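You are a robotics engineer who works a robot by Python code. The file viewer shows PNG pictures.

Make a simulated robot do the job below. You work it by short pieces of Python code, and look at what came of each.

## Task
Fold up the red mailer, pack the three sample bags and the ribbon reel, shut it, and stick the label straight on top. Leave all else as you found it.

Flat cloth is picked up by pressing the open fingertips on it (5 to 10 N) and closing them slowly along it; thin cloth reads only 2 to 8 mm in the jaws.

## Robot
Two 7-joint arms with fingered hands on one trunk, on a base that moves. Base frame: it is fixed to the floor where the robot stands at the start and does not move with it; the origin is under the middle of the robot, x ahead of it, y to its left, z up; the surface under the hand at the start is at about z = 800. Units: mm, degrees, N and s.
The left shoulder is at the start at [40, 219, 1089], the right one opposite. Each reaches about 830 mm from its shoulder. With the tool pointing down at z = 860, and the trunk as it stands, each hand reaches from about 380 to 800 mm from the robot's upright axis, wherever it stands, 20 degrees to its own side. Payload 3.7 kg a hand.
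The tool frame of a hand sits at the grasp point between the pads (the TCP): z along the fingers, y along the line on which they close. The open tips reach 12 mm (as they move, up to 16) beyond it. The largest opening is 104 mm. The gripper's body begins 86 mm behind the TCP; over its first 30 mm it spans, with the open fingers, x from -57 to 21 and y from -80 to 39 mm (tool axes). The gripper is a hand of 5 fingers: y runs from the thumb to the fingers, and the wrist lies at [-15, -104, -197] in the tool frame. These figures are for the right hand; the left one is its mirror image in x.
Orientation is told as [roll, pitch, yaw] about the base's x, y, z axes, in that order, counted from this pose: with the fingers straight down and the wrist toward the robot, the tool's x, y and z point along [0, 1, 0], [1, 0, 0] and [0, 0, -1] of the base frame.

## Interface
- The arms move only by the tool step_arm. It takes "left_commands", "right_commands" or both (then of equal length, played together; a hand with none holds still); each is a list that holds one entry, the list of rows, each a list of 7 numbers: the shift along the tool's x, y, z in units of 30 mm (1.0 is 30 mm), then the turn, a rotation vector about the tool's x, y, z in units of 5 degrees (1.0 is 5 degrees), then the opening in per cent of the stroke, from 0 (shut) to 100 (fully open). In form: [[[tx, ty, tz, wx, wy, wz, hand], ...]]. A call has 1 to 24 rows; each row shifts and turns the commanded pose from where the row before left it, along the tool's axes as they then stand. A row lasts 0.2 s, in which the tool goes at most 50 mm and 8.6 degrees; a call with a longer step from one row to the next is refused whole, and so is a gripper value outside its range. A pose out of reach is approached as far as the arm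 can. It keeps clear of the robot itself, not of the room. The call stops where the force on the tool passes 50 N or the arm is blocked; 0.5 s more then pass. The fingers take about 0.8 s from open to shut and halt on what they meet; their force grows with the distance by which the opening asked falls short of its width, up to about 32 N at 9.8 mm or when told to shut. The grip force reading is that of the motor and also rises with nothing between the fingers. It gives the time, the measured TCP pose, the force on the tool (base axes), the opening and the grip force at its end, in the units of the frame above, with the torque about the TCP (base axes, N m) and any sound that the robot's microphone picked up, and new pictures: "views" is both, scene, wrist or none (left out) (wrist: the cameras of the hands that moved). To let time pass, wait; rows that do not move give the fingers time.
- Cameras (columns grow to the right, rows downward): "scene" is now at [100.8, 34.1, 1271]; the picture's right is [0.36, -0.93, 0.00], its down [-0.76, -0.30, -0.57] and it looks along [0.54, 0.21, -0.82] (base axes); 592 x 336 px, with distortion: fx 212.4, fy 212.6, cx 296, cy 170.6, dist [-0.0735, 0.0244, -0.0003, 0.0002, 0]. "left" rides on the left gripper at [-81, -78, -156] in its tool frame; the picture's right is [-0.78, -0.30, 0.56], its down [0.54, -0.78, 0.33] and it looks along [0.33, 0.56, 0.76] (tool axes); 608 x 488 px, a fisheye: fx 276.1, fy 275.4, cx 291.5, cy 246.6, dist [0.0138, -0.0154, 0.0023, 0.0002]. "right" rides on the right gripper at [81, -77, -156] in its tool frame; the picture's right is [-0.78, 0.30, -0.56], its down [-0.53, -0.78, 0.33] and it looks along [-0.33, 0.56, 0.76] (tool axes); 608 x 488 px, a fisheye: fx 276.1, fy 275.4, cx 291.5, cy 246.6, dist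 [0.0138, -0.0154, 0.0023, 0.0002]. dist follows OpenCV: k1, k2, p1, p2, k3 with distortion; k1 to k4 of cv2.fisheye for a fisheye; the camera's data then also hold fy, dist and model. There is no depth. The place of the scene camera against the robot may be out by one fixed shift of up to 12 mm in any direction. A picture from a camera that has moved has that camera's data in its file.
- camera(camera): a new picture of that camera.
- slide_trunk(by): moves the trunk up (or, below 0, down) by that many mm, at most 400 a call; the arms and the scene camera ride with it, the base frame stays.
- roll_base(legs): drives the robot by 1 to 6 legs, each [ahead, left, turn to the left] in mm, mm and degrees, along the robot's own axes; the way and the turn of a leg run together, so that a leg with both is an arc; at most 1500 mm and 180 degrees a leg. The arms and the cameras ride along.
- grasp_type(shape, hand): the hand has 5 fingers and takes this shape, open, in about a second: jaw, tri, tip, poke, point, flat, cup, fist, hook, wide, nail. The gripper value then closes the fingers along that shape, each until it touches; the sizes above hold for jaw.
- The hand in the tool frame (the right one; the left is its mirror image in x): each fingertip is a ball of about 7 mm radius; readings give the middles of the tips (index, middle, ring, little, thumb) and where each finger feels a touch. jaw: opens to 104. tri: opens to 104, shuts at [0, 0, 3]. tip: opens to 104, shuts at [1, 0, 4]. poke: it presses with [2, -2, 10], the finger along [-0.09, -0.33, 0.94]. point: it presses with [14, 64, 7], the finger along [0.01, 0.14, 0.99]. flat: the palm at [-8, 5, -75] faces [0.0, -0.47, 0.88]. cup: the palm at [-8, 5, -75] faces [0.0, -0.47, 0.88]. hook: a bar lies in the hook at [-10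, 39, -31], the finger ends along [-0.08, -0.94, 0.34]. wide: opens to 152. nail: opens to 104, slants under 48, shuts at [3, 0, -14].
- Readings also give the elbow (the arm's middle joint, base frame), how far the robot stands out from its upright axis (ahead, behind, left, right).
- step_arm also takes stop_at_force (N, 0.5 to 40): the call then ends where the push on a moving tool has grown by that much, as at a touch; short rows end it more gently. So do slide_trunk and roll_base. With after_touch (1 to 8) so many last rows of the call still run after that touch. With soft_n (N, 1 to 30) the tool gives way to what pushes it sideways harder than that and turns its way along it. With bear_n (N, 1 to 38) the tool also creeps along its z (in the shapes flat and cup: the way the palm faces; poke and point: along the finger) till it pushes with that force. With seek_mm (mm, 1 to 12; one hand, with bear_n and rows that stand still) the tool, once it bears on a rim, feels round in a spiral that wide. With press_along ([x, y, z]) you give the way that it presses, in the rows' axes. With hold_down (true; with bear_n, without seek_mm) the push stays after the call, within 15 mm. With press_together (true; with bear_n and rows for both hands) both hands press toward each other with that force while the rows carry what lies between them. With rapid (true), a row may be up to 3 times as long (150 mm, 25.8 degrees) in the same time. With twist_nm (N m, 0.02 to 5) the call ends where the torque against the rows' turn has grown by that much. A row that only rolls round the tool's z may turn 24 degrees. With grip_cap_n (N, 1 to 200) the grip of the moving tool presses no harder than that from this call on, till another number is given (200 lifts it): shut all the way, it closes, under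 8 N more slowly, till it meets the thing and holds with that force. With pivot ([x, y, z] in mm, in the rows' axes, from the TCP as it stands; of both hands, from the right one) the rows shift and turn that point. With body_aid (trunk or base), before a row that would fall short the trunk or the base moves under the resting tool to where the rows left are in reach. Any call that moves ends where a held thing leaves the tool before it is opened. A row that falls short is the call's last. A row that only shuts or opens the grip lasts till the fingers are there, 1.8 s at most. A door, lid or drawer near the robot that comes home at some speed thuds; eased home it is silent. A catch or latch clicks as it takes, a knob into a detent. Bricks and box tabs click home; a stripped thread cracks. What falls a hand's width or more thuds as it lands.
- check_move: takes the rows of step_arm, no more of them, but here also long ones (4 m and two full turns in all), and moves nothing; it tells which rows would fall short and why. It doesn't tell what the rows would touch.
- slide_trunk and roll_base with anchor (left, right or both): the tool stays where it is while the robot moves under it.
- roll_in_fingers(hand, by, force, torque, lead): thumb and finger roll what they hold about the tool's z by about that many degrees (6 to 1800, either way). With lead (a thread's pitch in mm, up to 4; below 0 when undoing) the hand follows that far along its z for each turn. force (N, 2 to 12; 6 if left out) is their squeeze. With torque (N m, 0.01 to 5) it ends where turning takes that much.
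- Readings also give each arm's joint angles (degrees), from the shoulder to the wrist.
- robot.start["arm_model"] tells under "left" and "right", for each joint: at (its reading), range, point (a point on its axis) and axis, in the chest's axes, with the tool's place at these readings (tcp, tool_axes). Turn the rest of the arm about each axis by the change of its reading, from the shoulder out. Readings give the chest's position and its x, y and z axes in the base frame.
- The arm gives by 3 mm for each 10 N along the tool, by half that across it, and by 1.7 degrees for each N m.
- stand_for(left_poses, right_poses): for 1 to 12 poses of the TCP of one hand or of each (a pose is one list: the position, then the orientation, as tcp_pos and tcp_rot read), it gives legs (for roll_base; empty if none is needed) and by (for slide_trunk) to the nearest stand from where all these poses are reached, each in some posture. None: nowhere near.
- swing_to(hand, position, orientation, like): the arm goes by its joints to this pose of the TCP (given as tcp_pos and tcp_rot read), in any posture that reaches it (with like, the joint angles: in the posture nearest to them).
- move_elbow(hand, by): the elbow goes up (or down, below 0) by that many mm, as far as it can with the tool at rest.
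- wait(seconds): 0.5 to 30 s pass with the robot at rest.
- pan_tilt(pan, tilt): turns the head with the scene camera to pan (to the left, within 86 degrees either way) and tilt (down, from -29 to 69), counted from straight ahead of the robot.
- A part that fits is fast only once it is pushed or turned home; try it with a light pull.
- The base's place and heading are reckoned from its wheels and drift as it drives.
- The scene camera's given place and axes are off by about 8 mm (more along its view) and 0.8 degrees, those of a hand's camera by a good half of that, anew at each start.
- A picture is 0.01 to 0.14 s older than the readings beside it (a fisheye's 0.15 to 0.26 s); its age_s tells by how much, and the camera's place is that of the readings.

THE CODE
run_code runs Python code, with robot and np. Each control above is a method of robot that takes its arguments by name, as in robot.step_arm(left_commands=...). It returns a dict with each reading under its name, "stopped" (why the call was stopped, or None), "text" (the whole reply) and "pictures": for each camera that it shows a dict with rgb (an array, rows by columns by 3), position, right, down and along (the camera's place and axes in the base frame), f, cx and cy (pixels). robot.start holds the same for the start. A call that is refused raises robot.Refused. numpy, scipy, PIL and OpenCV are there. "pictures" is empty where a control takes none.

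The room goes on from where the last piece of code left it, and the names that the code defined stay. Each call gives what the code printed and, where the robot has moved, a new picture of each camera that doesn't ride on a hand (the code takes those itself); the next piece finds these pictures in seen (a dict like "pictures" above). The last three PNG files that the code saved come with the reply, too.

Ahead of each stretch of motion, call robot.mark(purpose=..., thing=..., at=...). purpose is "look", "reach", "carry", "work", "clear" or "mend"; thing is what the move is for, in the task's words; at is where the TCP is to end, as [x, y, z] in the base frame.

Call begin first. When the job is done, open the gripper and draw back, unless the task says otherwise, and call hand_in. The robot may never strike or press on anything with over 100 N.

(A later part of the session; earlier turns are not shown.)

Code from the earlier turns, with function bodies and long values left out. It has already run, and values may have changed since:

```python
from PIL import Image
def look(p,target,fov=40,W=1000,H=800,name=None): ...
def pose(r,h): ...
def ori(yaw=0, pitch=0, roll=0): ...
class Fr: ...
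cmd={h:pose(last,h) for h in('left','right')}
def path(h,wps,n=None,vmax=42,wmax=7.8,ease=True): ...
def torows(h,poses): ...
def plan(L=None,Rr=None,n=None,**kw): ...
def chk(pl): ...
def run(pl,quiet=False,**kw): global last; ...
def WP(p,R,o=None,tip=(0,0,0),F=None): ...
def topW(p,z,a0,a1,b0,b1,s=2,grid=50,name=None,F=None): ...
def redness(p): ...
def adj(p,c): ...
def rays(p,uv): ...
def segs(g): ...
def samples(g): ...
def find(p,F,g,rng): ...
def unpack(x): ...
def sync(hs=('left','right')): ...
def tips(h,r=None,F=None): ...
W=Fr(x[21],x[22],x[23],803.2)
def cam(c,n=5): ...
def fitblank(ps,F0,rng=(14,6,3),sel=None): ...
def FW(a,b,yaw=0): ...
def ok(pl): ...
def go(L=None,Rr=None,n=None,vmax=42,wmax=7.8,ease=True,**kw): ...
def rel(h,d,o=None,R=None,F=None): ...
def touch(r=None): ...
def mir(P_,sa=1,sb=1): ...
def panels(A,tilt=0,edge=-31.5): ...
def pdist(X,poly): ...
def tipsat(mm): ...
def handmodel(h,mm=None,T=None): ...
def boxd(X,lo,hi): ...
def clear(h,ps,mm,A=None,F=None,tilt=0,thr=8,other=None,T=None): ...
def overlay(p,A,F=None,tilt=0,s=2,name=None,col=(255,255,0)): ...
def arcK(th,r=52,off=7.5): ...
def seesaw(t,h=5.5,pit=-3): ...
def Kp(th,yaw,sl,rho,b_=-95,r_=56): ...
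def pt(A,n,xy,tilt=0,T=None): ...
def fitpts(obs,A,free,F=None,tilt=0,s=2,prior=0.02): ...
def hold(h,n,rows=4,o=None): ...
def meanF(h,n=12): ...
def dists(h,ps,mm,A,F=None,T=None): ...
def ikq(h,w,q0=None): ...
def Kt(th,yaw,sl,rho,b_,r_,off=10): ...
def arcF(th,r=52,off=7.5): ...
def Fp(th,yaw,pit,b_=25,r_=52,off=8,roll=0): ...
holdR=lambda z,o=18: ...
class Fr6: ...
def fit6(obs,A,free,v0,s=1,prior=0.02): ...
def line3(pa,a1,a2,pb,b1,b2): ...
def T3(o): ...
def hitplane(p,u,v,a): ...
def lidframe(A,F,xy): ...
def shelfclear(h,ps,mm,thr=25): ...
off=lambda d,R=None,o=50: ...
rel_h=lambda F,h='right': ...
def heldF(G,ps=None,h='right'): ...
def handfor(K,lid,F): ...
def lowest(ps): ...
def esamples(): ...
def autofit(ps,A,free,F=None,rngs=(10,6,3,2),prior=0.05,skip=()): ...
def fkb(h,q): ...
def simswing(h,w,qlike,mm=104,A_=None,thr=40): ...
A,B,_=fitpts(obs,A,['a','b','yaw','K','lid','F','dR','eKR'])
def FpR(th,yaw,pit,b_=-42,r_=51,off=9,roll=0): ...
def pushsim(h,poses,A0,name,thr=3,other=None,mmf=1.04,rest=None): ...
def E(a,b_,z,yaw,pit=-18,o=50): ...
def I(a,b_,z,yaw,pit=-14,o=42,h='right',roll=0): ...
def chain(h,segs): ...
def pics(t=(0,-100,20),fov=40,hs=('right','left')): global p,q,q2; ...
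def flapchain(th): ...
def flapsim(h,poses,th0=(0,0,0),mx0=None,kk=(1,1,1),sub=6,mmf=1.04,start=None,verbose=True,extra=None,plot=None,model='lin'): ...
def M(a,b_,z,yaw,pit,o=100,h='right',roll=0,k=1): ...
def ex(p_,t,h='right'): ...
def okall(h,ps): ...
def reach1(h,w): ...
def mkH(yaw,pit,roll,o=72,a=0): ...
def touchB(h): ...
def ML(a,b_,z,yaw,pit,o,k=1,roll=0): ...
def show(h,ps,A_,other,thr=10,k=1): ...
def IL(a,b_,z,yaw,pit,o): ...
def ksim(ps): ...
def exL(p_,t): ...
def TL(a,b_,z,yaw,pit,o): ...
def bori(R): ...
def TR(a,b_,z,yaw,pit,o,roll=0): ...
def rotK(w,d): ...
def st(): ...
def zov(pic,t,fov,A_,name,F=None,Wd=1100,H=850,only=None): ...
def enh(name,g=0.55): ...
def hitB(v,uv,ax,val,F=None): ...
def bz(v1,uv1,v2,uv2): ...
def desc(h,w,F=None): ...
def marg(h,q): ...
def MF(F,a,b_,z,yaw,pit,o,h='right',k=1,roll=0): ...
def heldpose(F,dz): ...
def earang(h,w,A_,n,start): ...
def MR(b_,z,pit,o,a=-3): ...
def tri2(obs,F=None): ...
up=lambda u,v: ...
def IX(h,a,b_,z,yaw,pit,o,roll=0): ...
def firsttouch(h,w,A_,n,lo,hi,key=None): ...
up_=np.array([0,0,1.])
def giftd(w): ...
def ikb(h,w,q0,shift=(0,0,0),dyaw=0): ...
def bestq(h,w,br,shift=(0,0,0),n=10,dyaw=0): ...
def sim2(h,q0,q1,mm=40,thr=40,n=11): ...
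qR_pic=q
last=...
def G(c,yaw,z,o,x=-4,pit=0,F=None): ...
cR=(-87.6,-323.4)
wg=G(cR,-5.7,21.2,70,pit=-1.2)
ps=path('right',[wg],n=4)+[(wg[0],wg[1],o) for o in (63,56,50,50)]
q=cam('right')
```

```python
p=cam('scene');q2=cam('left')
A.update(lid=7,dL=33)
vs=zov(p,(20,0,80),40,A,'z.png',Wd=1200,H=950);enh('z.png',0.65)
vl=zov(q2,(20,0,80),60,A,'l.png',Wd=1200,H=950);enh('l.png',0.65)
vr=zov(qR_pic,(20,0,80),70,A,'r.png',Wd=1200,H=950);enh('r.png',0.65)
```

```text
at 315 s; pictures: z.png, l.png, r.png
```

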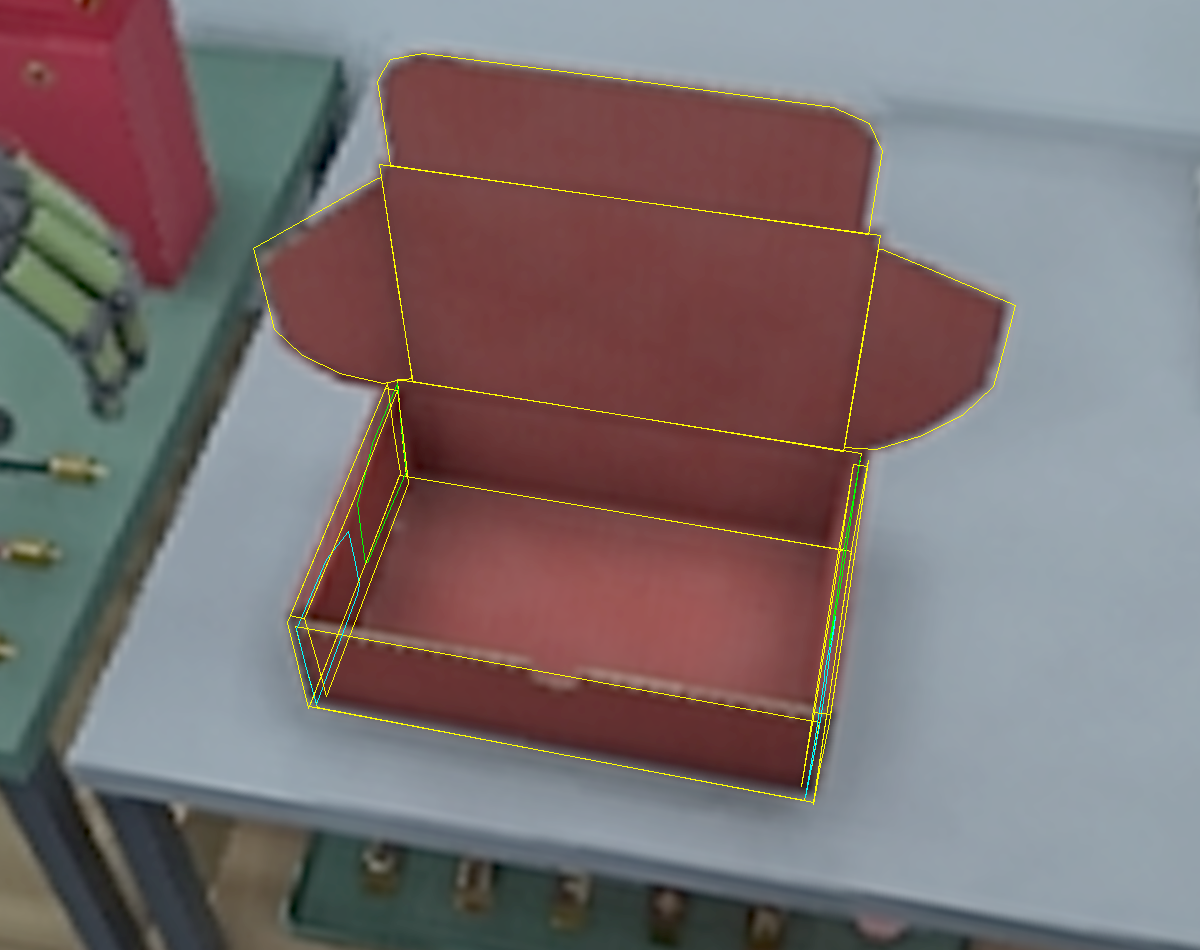

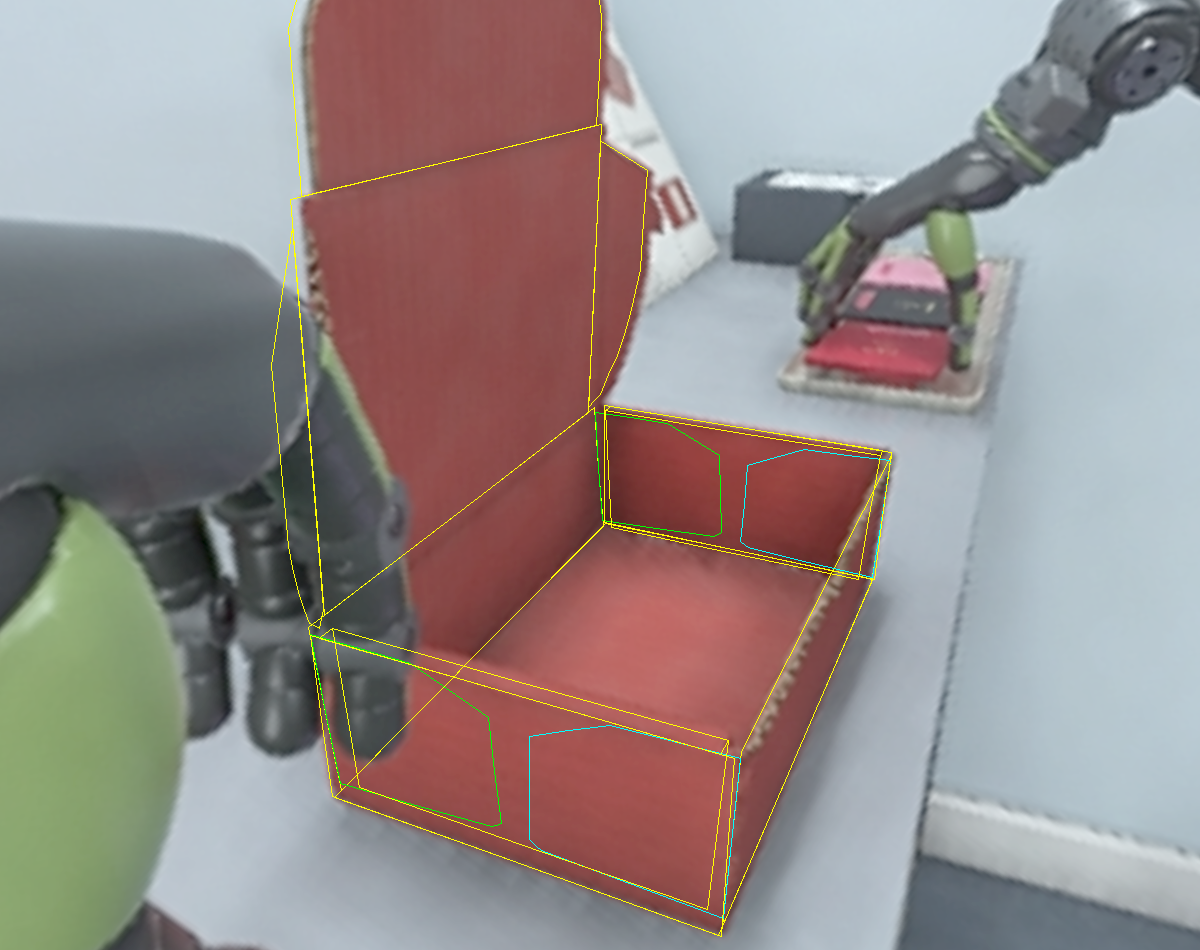

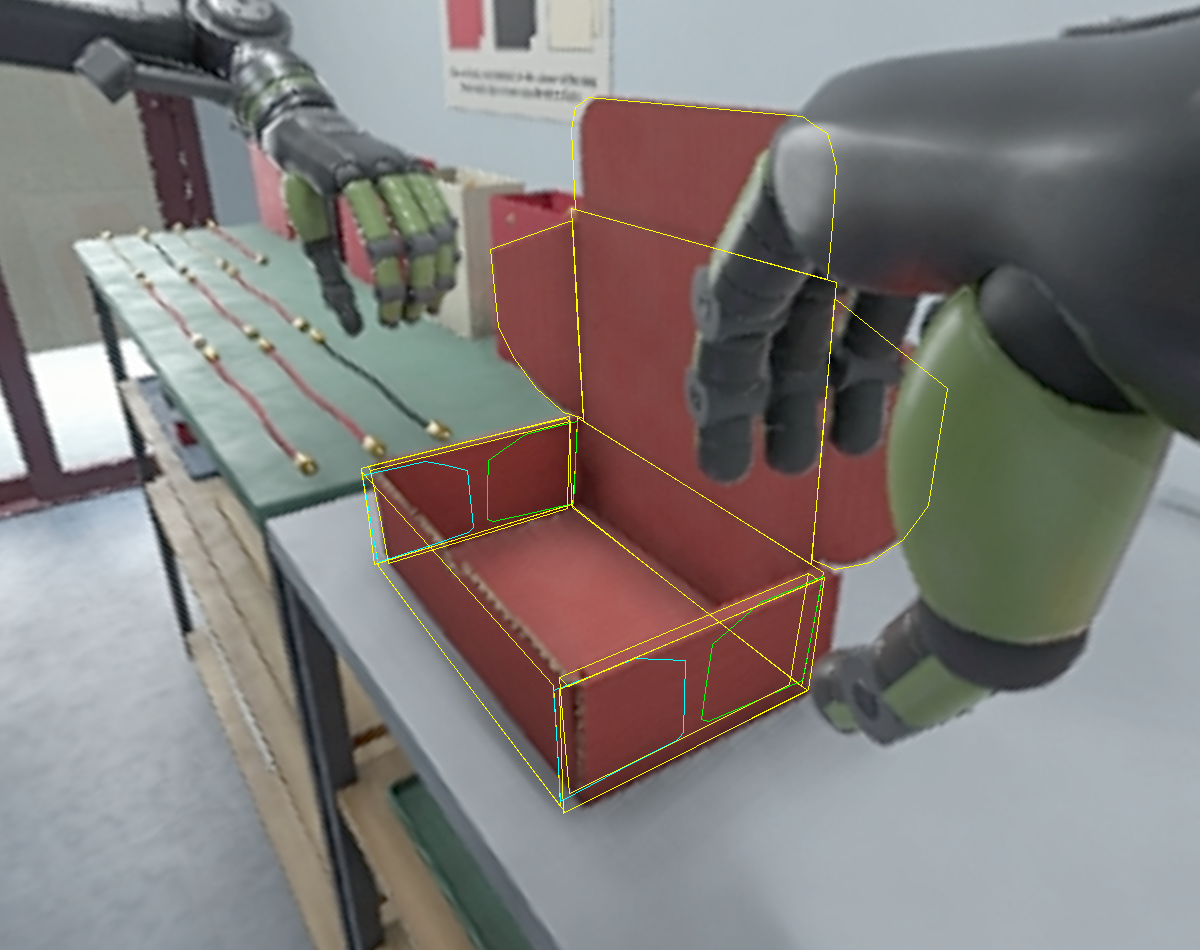

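```python
obs=[(vs,'base',(-66.5,-108.5),812,791),(vs,'base',(-66.5,108.5),312,703),(vs,'F',(-129.5,-105),818,709),(vs,'F',(-129.5,105),298,621),(vs,'dR',(233,-152),1008,303),(vs,'dL',(233,152),258,252),(vs,'lid',(259,97.5),380,167),(vs,'lid',(259,-97.5),877,233),
(vl,'lid',(259,97.5),303,197),(vl,'lid',(259,-97.5),603,125),(vl,'dR',(233,-152),649,175),(vl,'base',(-66.5,108.5),722,928),(vl,'base',(66.5,108.5),337,793),(vl,'base',(-66.5,-108.5),874,583),(vl,'F',(-129.5,-105),886,460),(vl,'F',(-129.5,105),745,752),
(vr,'base',(-66.5,-108.5),582,808),(vr,'F',(-129.5,-105),568,680),(vr,'F',(-129.5,105),373,470),(vr,'base',(-66.5,108.5),384,562),(vr,'dL',(233,152),492,247),(vr,'lid',(259,97.5),577,208)]
A2,B2,_=fitpts(obs,A,['a','b','yaw','F','lid','dL','dR'],s=1)
B=B2;A.update(A2)
def plate(w,half,c):
    xs=np.linspace(-half[0],half[0],9);ys=np.linspace(-half[1],half[1],9)
    P_=np.array([(x,y,0) for x in xs for y in ys if abs(x)==half[0] or abs(y)==half[1]])+c
    return w[0]+P_@w[1].T
def plclear(w,half,c,thr=10):
    Xb=B.inv(plate(w,half,c));out=[]
    for n,poly in panels(A)[0].items():
        d=pdist(Xb,poly).min()-3
        if d<thr: out.append(f'bag-{n} {d:.0f}')
    return ', '.join(out)
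def GB(a,b_,z,yaw,o,c,pit=-1.2): return WP([a,b_,z],ori(yaw,pit),o,c,B)
cbag=(-6.4,2,4)
pR,RR=cmd['right']
wc=[(pR+up_*25,RR,50),WP([-95,-285,85],ori(6,-1.2),50),GB(-28,-180,108,52,50,cbag),GB(-4,-70,106,84,50,cbag),GB(3,-27,84,90,50,cbag),GB(4,-24,45,90,50,cbag)]
wd=[GB(4,-24,9,90,50,cbag)]
s1,s2=chain('right',[(wc,dict(vmax=34,wmax=7.5)),(wd,dict(n=4))]);print(len(s1))
LH=('left',pose(last,'left'),36)
for w in s1+s2: print(np.round(B.inv(w[0])),clear('right',w,91,A,thr=10,other=LH),'|',plclear(w,(50,47),cbag))
print(okall('right',s1+s2))
```

```text
{'a': -55.4, 'b': 72.5, 'yaw': -1.9, 'F': 88.8, 'lid': 8.1, 'dL': 33.3, 'dR': 1.4} res [ 7.   0.5  8.2  1.3  8.8  3.   1.3  5.3  9.7  1.6  4.1  8.5  6.4  9.4
  6.9 13.2 10.1  6.3  6.3  4.8  4.8  7.1]
19
[ -19. -393.   35.] tray:thb -3 | 
[ -21. -388.   61.]  | 
[ -27. -365.   82.]  | 
[ -30. -343.   90.]  | 
[ -32. -319.   96.]  | 
[ -34. -292.  102.]  | 
[ -35. -264.  106.]  | 
[ -36. -237.  109.]  | 
[ -36. -210.  111.]  | 
[ -35. -185.  112.]  | 
[ -33. -162.  112.]  | 
[ -29. -141.  112.]  | 
[ -23. -122.  111.]  | 
[ -18. -101.  111.]  | 
[-12. -80. 110.]  | 
[ -8. -54. 106.] lid:palm 10, tuck:palm 10 | 
[ -4. -30.  89.] lid:palm 9 | 
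[ -3. -26.  64.] lid:palm 10 | 
[ -2. -26.  49.]  | 
[ -2. -26.  43.]  | 
[ -2. -26.  31.]  | 
[ -2. -26.  19.] base:thb 8 | 
[ -2. -26.  13.] table:thb 5, base:thb 3 | bag-base 6
True
at 315 s; pictures: scene
```

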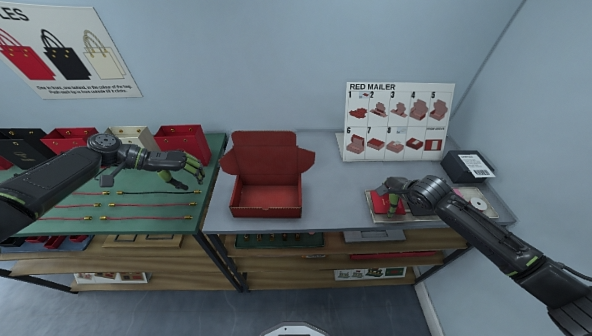

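```python
wc=[(pR+up_*25,RR,50),WP([-95,-285,85],ori(6,-1.2),50),GB(-28,-180,108,52,50,cbag),GB(-6,-70,106,84,50,cbag),GB(3,-26,84,90,50,cbag,-0.5),GB(6,-23,45,90,50,cbag,0.3)]
wd=[GB(6,-23,8.5,90,50,cbag,0.3)]
s1,s2=chain('right',[(wc,dict(vmax=34,wmax=7.5)),(wd,dict(n=4))])
robot.mark(purpose='carry',thing='red sample bag',at=[float(v) for v in s2[-1][0]])
run({'right':s1+s2});print(np.round(tips('right',F=B),1))
pics((0,0,30),35)
```

```text
right W [-56.4  47.7  13.9] err [0.2 0.1 1.4] 0.3 F [0.4 0.2 0.1] open 76.2 grip 1.3
time: 320.9 | right_touch: [[6.5, 42.3, 3.8], [-11.3, 42.8, 4.0], -, -, [0.4, -38.4, 3.0]] | right joints allow a turn about the tool's z of: [130.0, -20.0]
[[ -5.7  21.1   9.6]
 [ 10.4  21.7   9.6]
 [ 26.3  23.1  12.4]
 [ 41.9  18.5  26.7]
 [ -0.1 -68.9  11.4]]
at 321 s; pictures: scene, z.png, r.png, l.png
```

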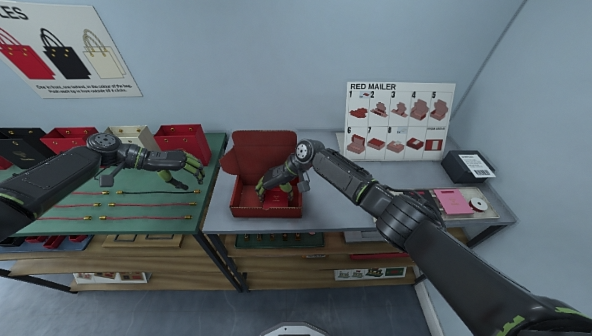

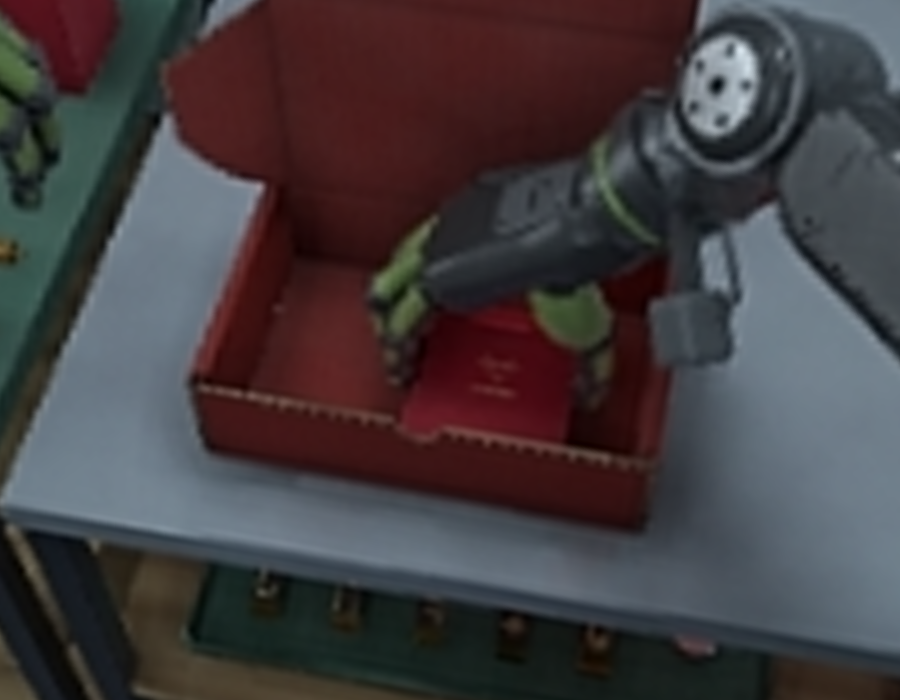

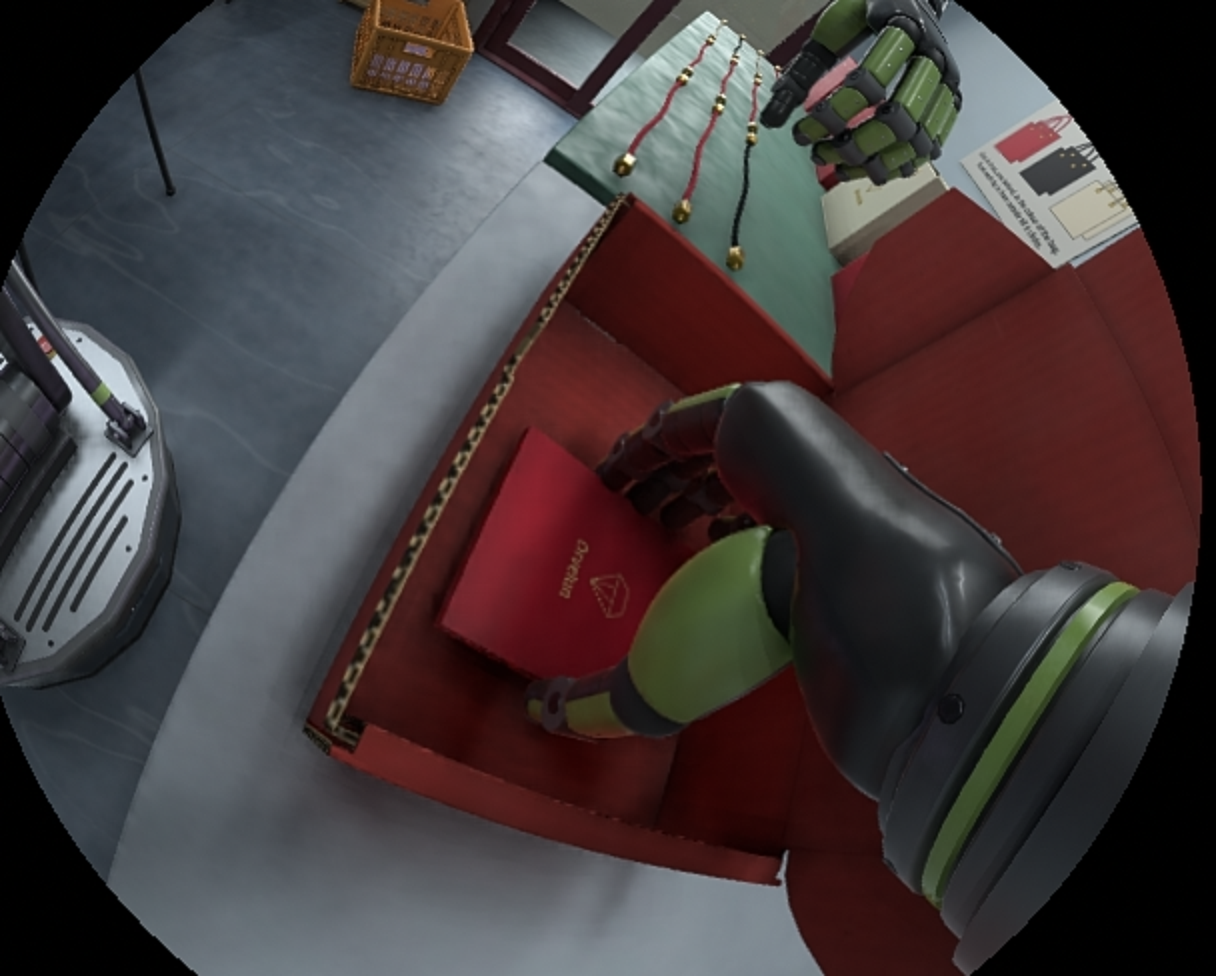

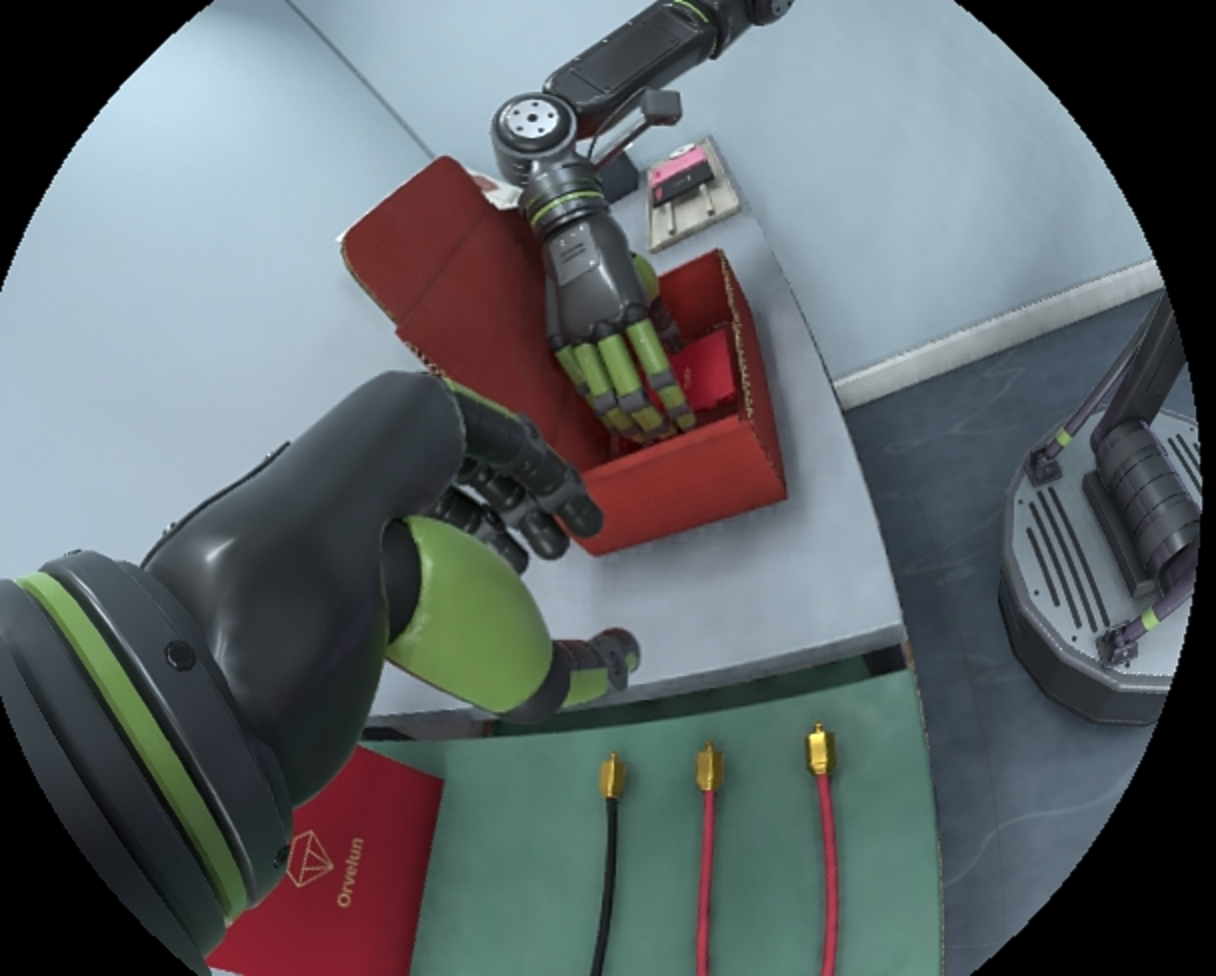

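```python
cK=(-90,-440)
pR,RR=cmd['right']
s0=[(pR-up_*1.5,RR,o) for o in (58,66,68)]
cmd_s=cmd['right']
wc=[(pR+up_*30,RR,70),GB(2,-28,88,90,72,cbag,0),GB(-8,-80,104,82,74,cbag,0),GB(-28,-210,104,48,74,cbag,0),G((-93,-385),10,80,74),G(cK,0,48,74,pit=-1)]
s0,s1=chain('right',[([(pR-up_*1.5,RR,68)],dict(n=3)),(wc,dict(vmax=40,wmax=7.8))]);print(len(s1))
print([clear('right',w,w[2]*1.52,A,thr=6) for w in s1])
if okall('right',s0+s1):
    robot.mark(purpose='clear',thing='red sample bag',at=[float(v) for v in s0[-1][0]])
    run({'right':s0})
    robot.mark(purpose='reach',thing='black sample bag',at=[float(v) for v in G(cK,0,21,74)[0]])
    run({'right':s1});print(np.round(tips('right',F=W),1))
    pics((0,0,30),30);topW(q,20,-180,0,-620,-350,s=4,name='r.png');look(q2,B.p((0,-20,20)),30,900,700,'l.png');enh('z.png',0.7)
```

```text
20
['', '', '', '', '', '', '', '', '', '', '', '', '', '', '', '', '', '', '', '']
right W [-56.5  46.5  11. ] err [ 0.1 -1.1 -0. ] 0.3 F [0.2 0.5 2. ] open 105.3 grip 0.1
time: 323.0 | right_touch: [-, [-8.7, 64.5, 11.6], -, -, -] | right joints allow a turn about the tool's z of: [130.0, -20.0]
right W [ -92.5 -436.3   48. ] err [-2.5 -0.3  0. ] 0.1 F [ 1.  -0.1  0.5] open 108.5 grip 0.0
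time: 328.2 | right joints allow a turn about the tool's z of: [160.0, -100.0]
[[ -32.8 -430.1   45.8]
 [ -29.7 -446.7   46.8]
 [ -27.9 -464.1   51.2]
 [ -31.7 -479.    70.2]
 [-155.6 -435.7   46.3]]
at 328 s; pictures: scene, r.png, l.png, z.png
```

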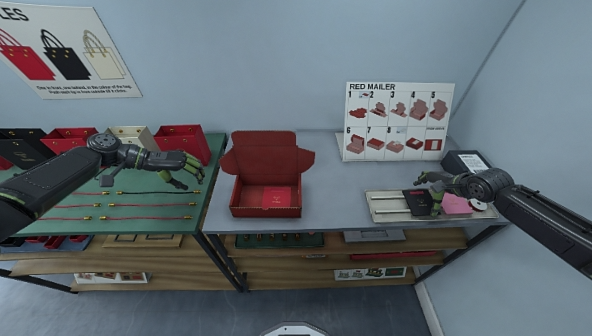

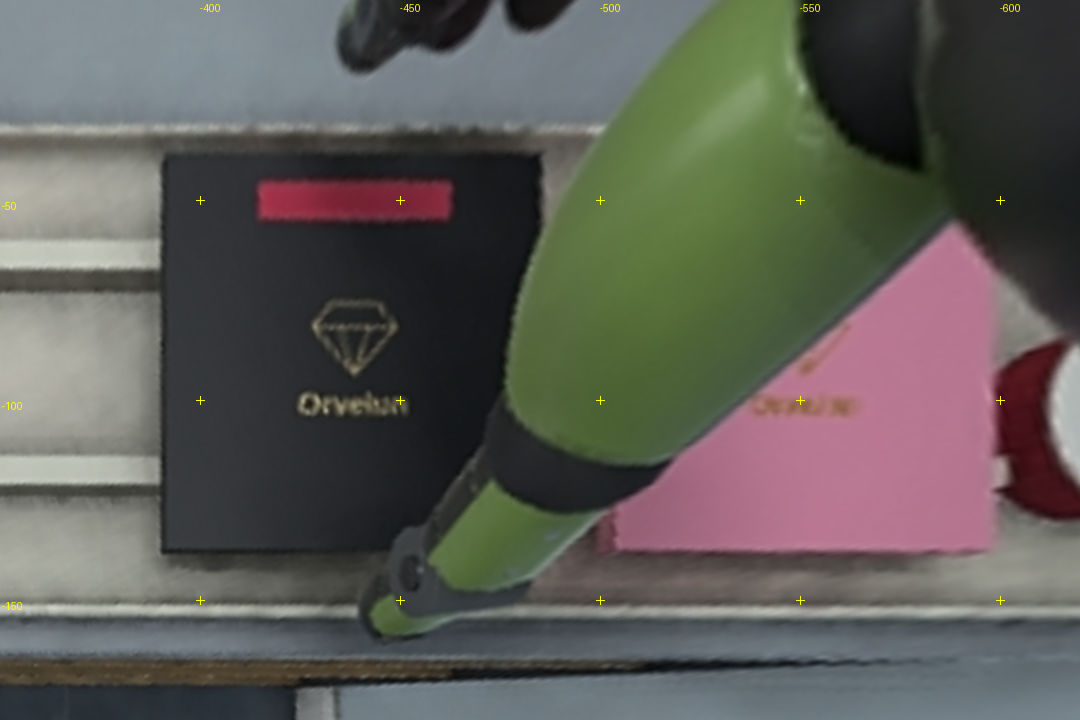

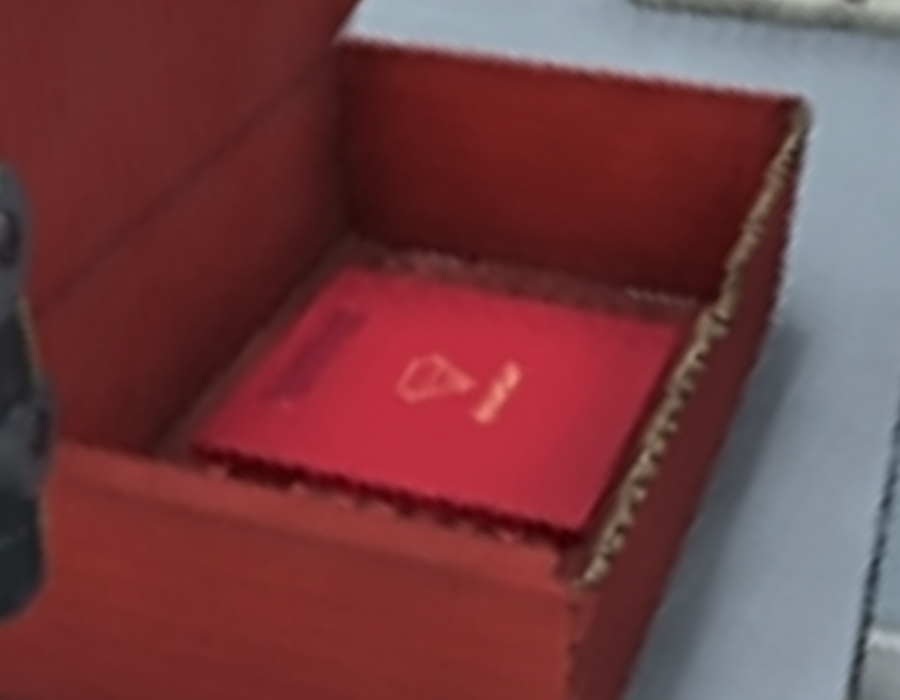

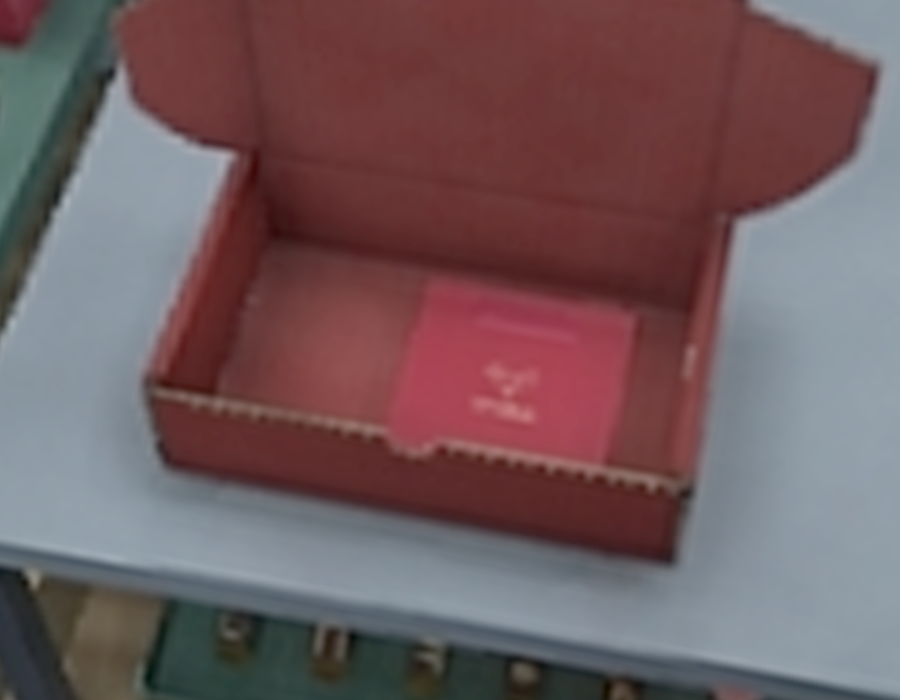

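```python
sync(('right',))
cK=(-87.6,-438.8)
wg=G(cK,0,20.5,75,pit=-1)
ps=path('right',[G(cK,0,36,75,pit=-1),wg],n=4)+[(wg[0],wg[1],o) for o in (68,62,58,58)]
run({'right':ps});print(np.round(tips('right',F=W),1))
q=cam('right');Image.fromarray(q['rgb']).resize((1216,976),Image.BICUBIC).save('r.png')
topW(cam('scene'),5,-80,80,-120,120,s=4,grid=20,name='z.png',F=B);enh('z.png',0.7)
```

```text
right W [ -86.2 -434.    19.5] err [ 1.4  0.8 -1. ] 0.2 F [-0.4  0.3  2.3] open 90.8 grip 8.3
time: 330.9 | left_mean force: [0.16, 0.33, -0.05] | right_mean force: [-0.27, 0.01, 1.19] | right_touch: [[6.7, 44.8, 2.1], [-10.8, 44.9, 3.2], [-27.5, 44.3, -0.1], -, [0.3, -46.2, 0.4]] | right joints allow a turn about the tool's z of: [150.0, -90.0]
[[ -36.6 -428.4   15.8]
 [ -35.4 -444.9   15.9]
 [ -34.8 -460.9   20.3]
 [ -38.6 -477.    35.5]
 [-138.4 -434.7   14.1]]
at 331 s; pictures: scene, r.png, z.png
```

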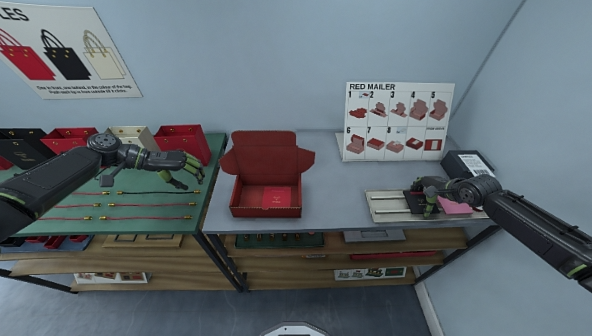

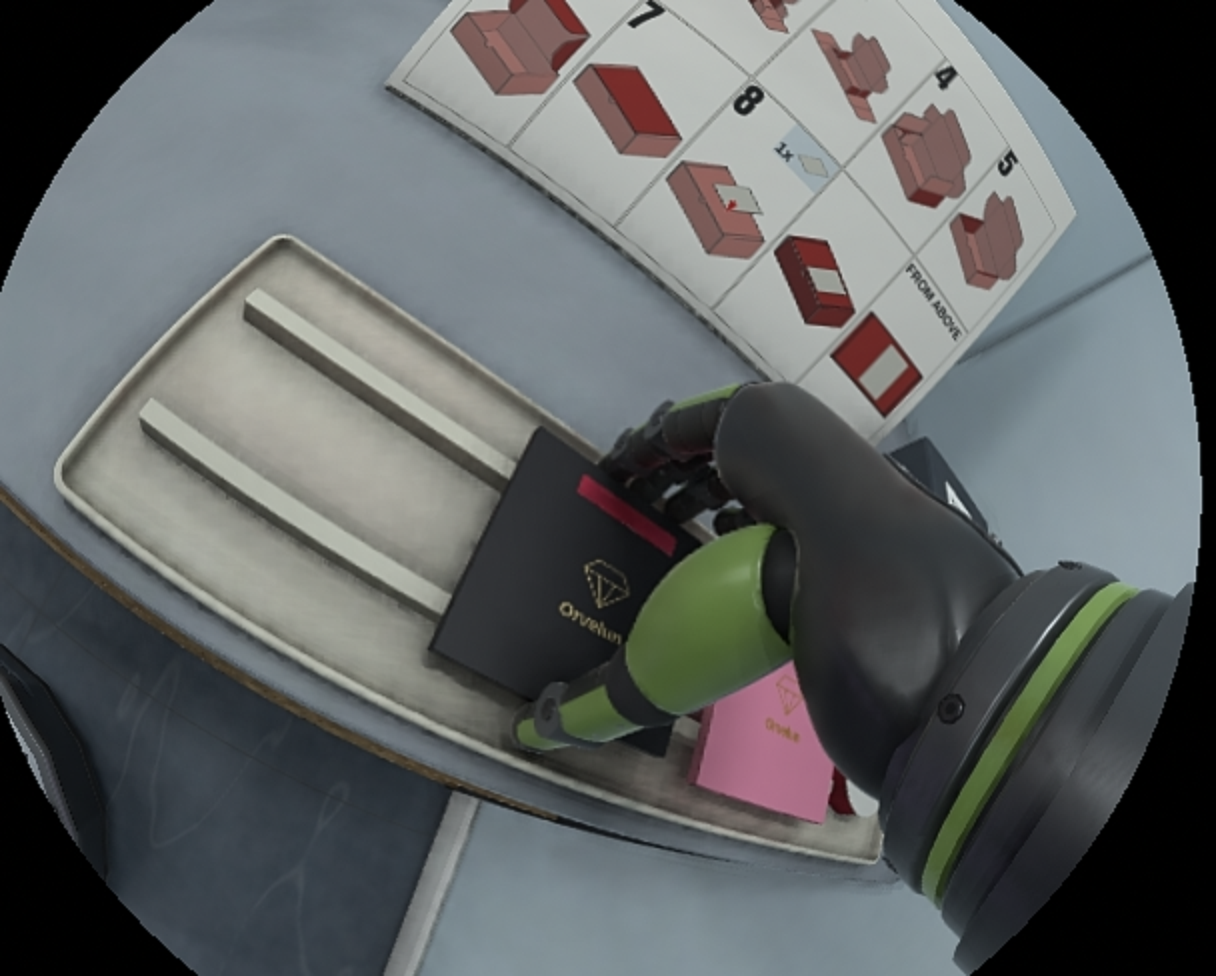

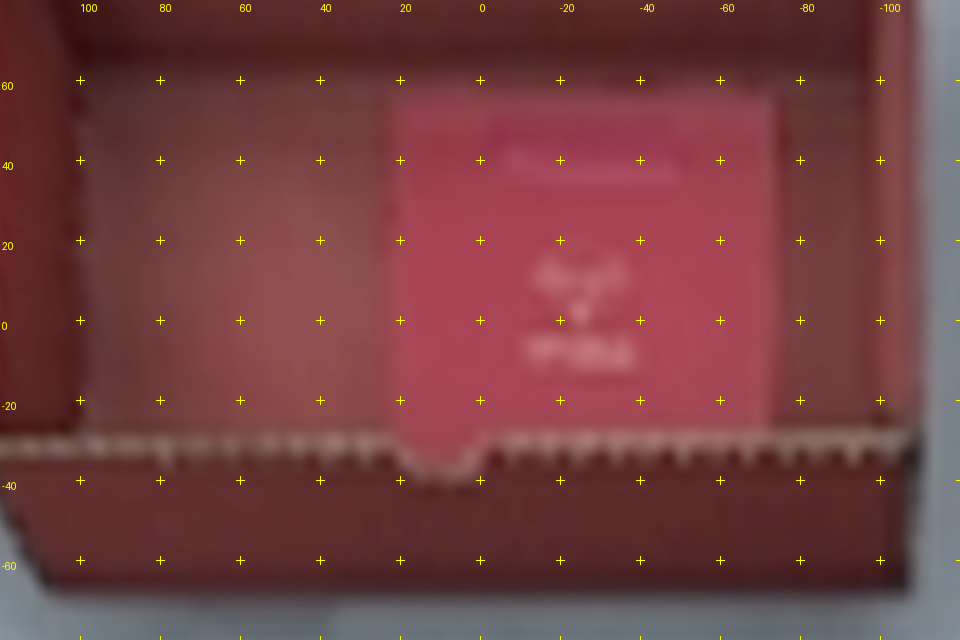

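```python
cbag=(-4.8,-1,2.3)
def carry(c0,zplace,o,cb,extra=()):
    pR,RR=cmd['right']
    wc=[(pR+up_*25,RR,o),WP([-97,c0[1]+45,85],ori(5,-1),o),*extra,GB(-30,-200,108,48,o,cb),GB(-7,-72,106,84,o,cb),GB(3,-27,86,90,o,cb,-0.5),GB(6,-24,48,90,o,cb,0)]
    s1,s2=chain('right',[(wc,dict(vmax=38,wmax=7.5)),([GB(6,-24,zplace,90,o,cb,0)],dict(n=4))]);return s1+s2
ps=carry(cK,14,56,cbag);print(len(ps))
print([s for s in (clear('right',w,88,A,thr=7,other=LH)+plclear(w,(47,50),cbag,7) for w in ps[1:]) if s])
if okall('right',ps):
    robot.mark(purpose='carry',thing='black sample bag',at=[float(v) for v in ps[-1][0]])
    run({'right':ps});print(np.round(tips('right',F=B),1))
    pics((0,0,30),35)
```

```text
25
['lid:palm 7', 'lid:palm 7', 'base:mid 5']
right W [-50.7  50.3  21. ] err [ 4.2  0.8 -0.6] 0.3 F [-0.7 -0.3  0.1] open 84.5 grip 0.1
time: 336.6 | right_touch: [[5.8, 44.7, 4.1], -, [-26.0, 44.1, 4.9], -, [0.1, -49.0, -0.8]] | right joints allow a turn about the tool's z of: [130.0, -10.0]
right W [-49.4  50.9  16.6] err [5.5 1.4 0.3] 0.4 F [ 0.6 -0.5  3.9] open 84.1 grip 0.5
time: 337.3 | right_touch: [[6.2, 46.7, 6.2], [-10.7, 45.8, 5.8], [-26.6, 44.3, 6.2], -, [-1.1, -50.3, 0.0]] | right joints allow a turn about the tool's z of: [130.0, -10.0]
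[[  1.1  25.5  12.6]
 [ 17.3  27.5  13.1]
 [ 34.   22.7  16.8]
 [ 50.   23.4  29.6]
 [  6.6 -74.5  13.6]]
at 337 s; pictures: scene, z.png, r.png, l.png
```

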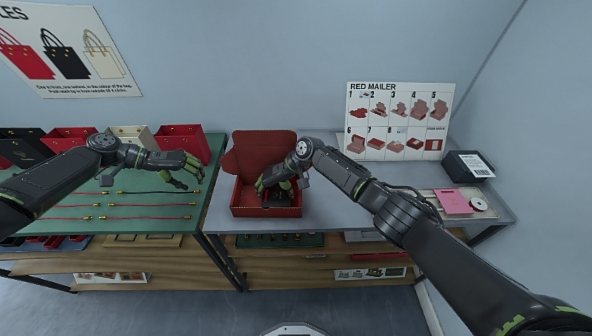

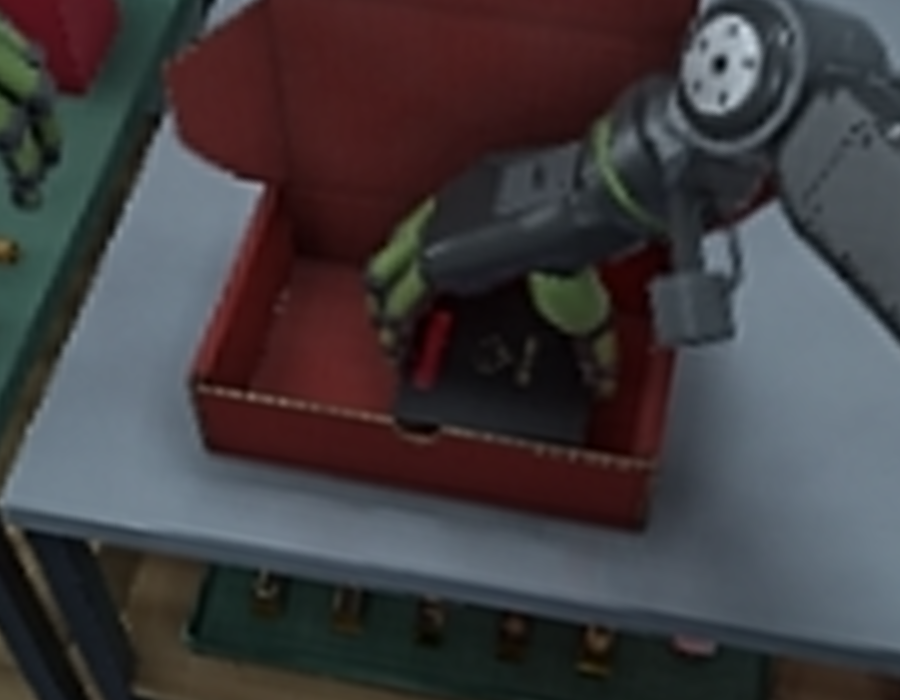

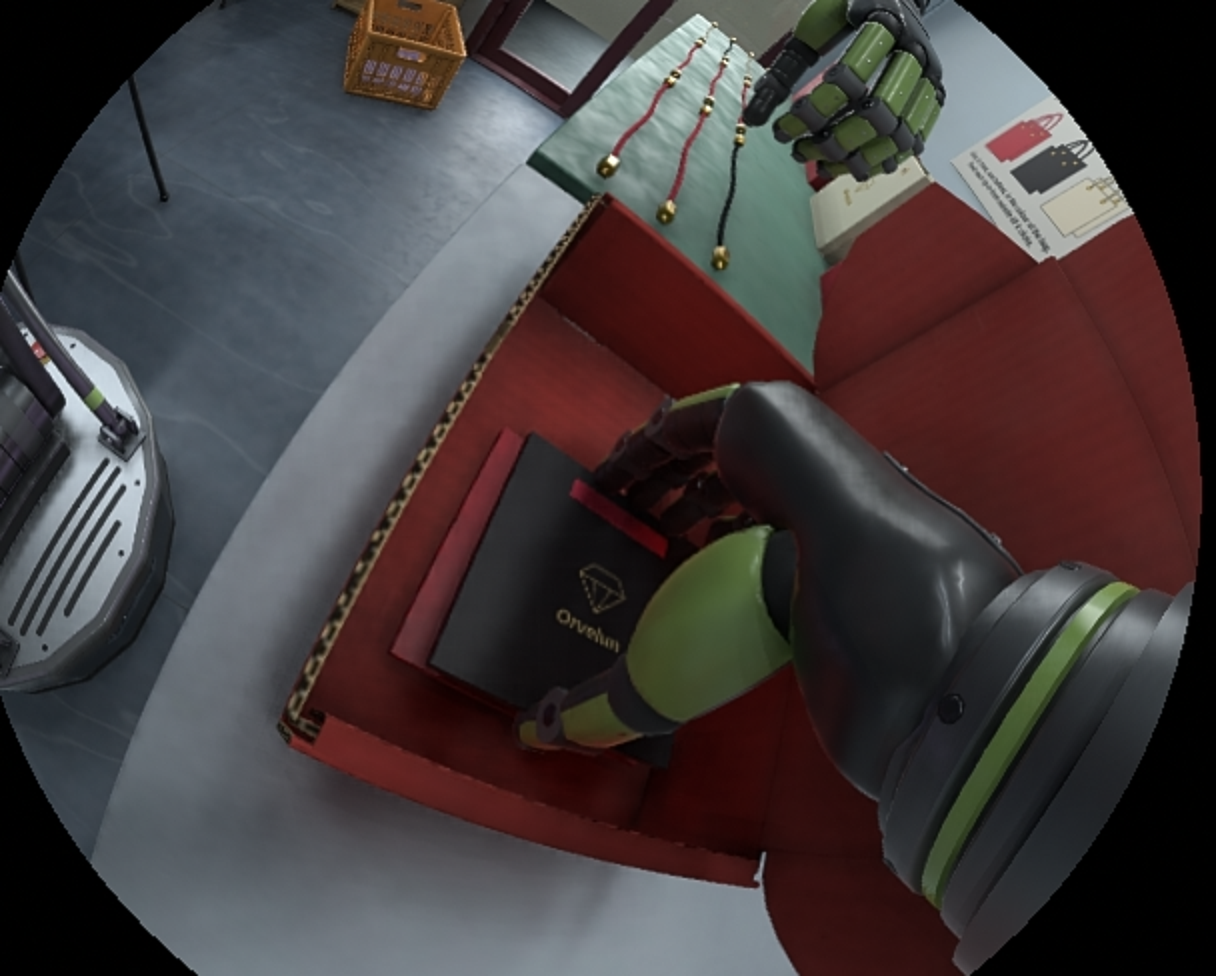

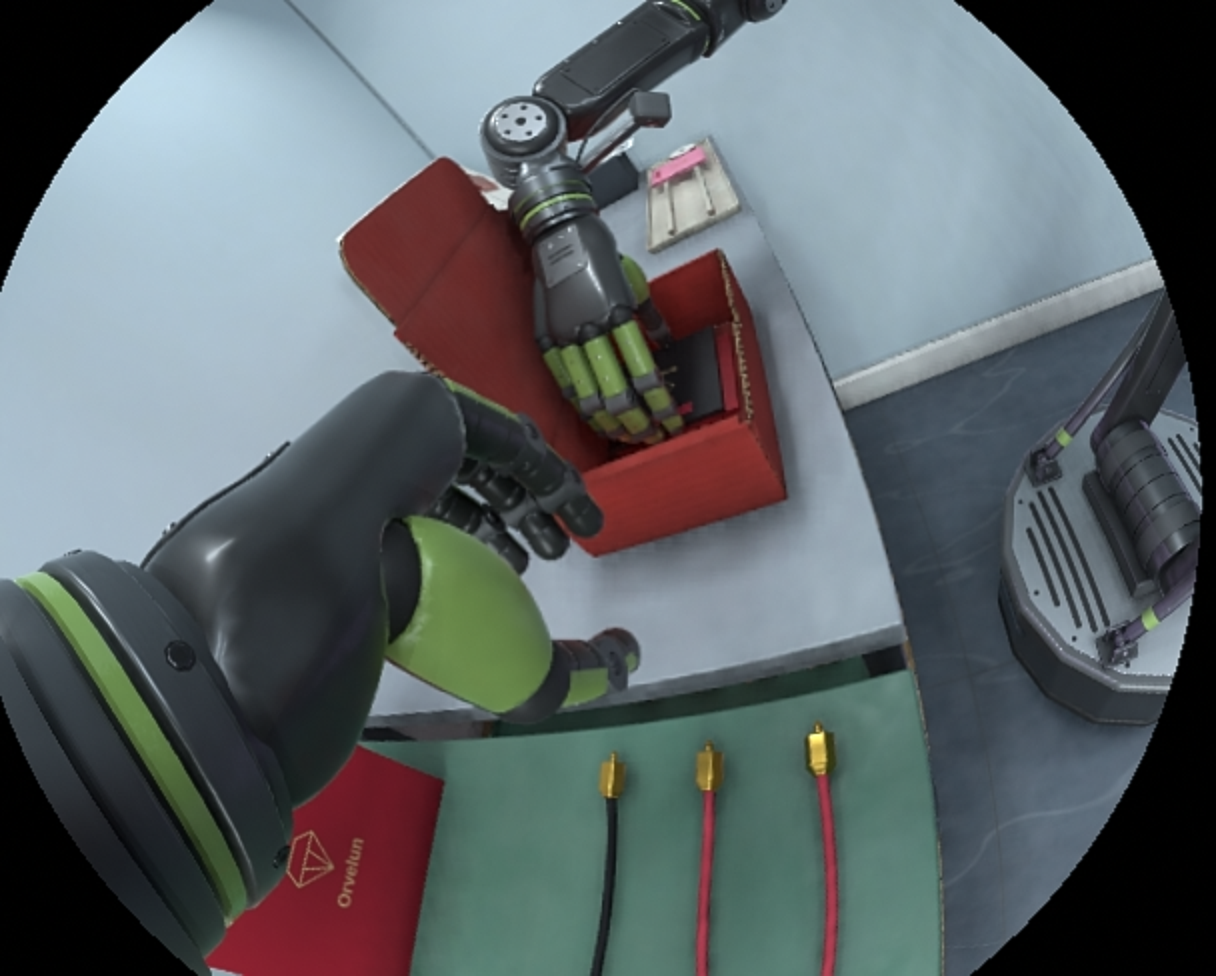

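```python
sync(('right',))
cP=(-88.5,-551)
pR,RR=cmd['right']
wc=[(pR+up_*30+B.R@[-4,0,0],RR,72),GB(0,-28,88,90,73,cbag,0),GB(-10,-80,104,82,74,cbag,0),GB(-30,-230,106,45,75,cbag,0),G((-95,-490),6,82,76),G(cP,0,48,76,pit=-1)]
s0,s1=chain('right',[([(pR+up_*1,RR,72)],dict(n=3)),(wc,dict(vmax=44,wmax=7.8))]);print(len(s1))
print([s for s in (clear('right',w,w[2]*1.52,A,thr=6) for w in s1) if s])
if okall('right',s0+s1):
    robot.mark(purpose='clear',thing='black sample bag',at=[float(v) for v in s0[-1][0]])
    run({'right':s0})
    robot.mark(purpose='reach',thing='pink sample bag',at=[float(v) for v in G(cP,0,21,74)[0]])
    run({'right':s1});print(np.round(tips('right',F=W),1))
    pics((0,0,30),30);topW(q,20,-180,0,-720,-450,s=4,name='r.png');look(q2,B.p((0,-20,20)),30,900,700,'l.png');enh('z.png',0.7)
```

```text
21
['lid:palm 5, tuck:wrist 5']
right W [-50.   49.5  15.8] err [-0.6 -1.3 -1.8] 0.4 F [ 0.  -0.5 -0.3] open 107.5 grip 0.0
time: 339.1 | right joints allow a turn about the tool's z of: [130.0, -10.0]
right W [ -88.  -548.9   51.2] err [ 0.5 -1.9  3.2] 0.4 F [ 0.1  0.6 -0.2] open 112.8 grip 0.1
time: 344.5 | right joints allow a turn about the tool's z of: [130.0, -50.0]
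[[ -25.5 -542.8   51.3]
 [ -23.6 -560.    51.5]
 [ -23.2 -576.6   55.7]
 [ -25.6 -591.6   75.3]
 [-153.1 -548.8   51.8]]
at 345 s; pictures: scene, r.png, l.png, z.png
```

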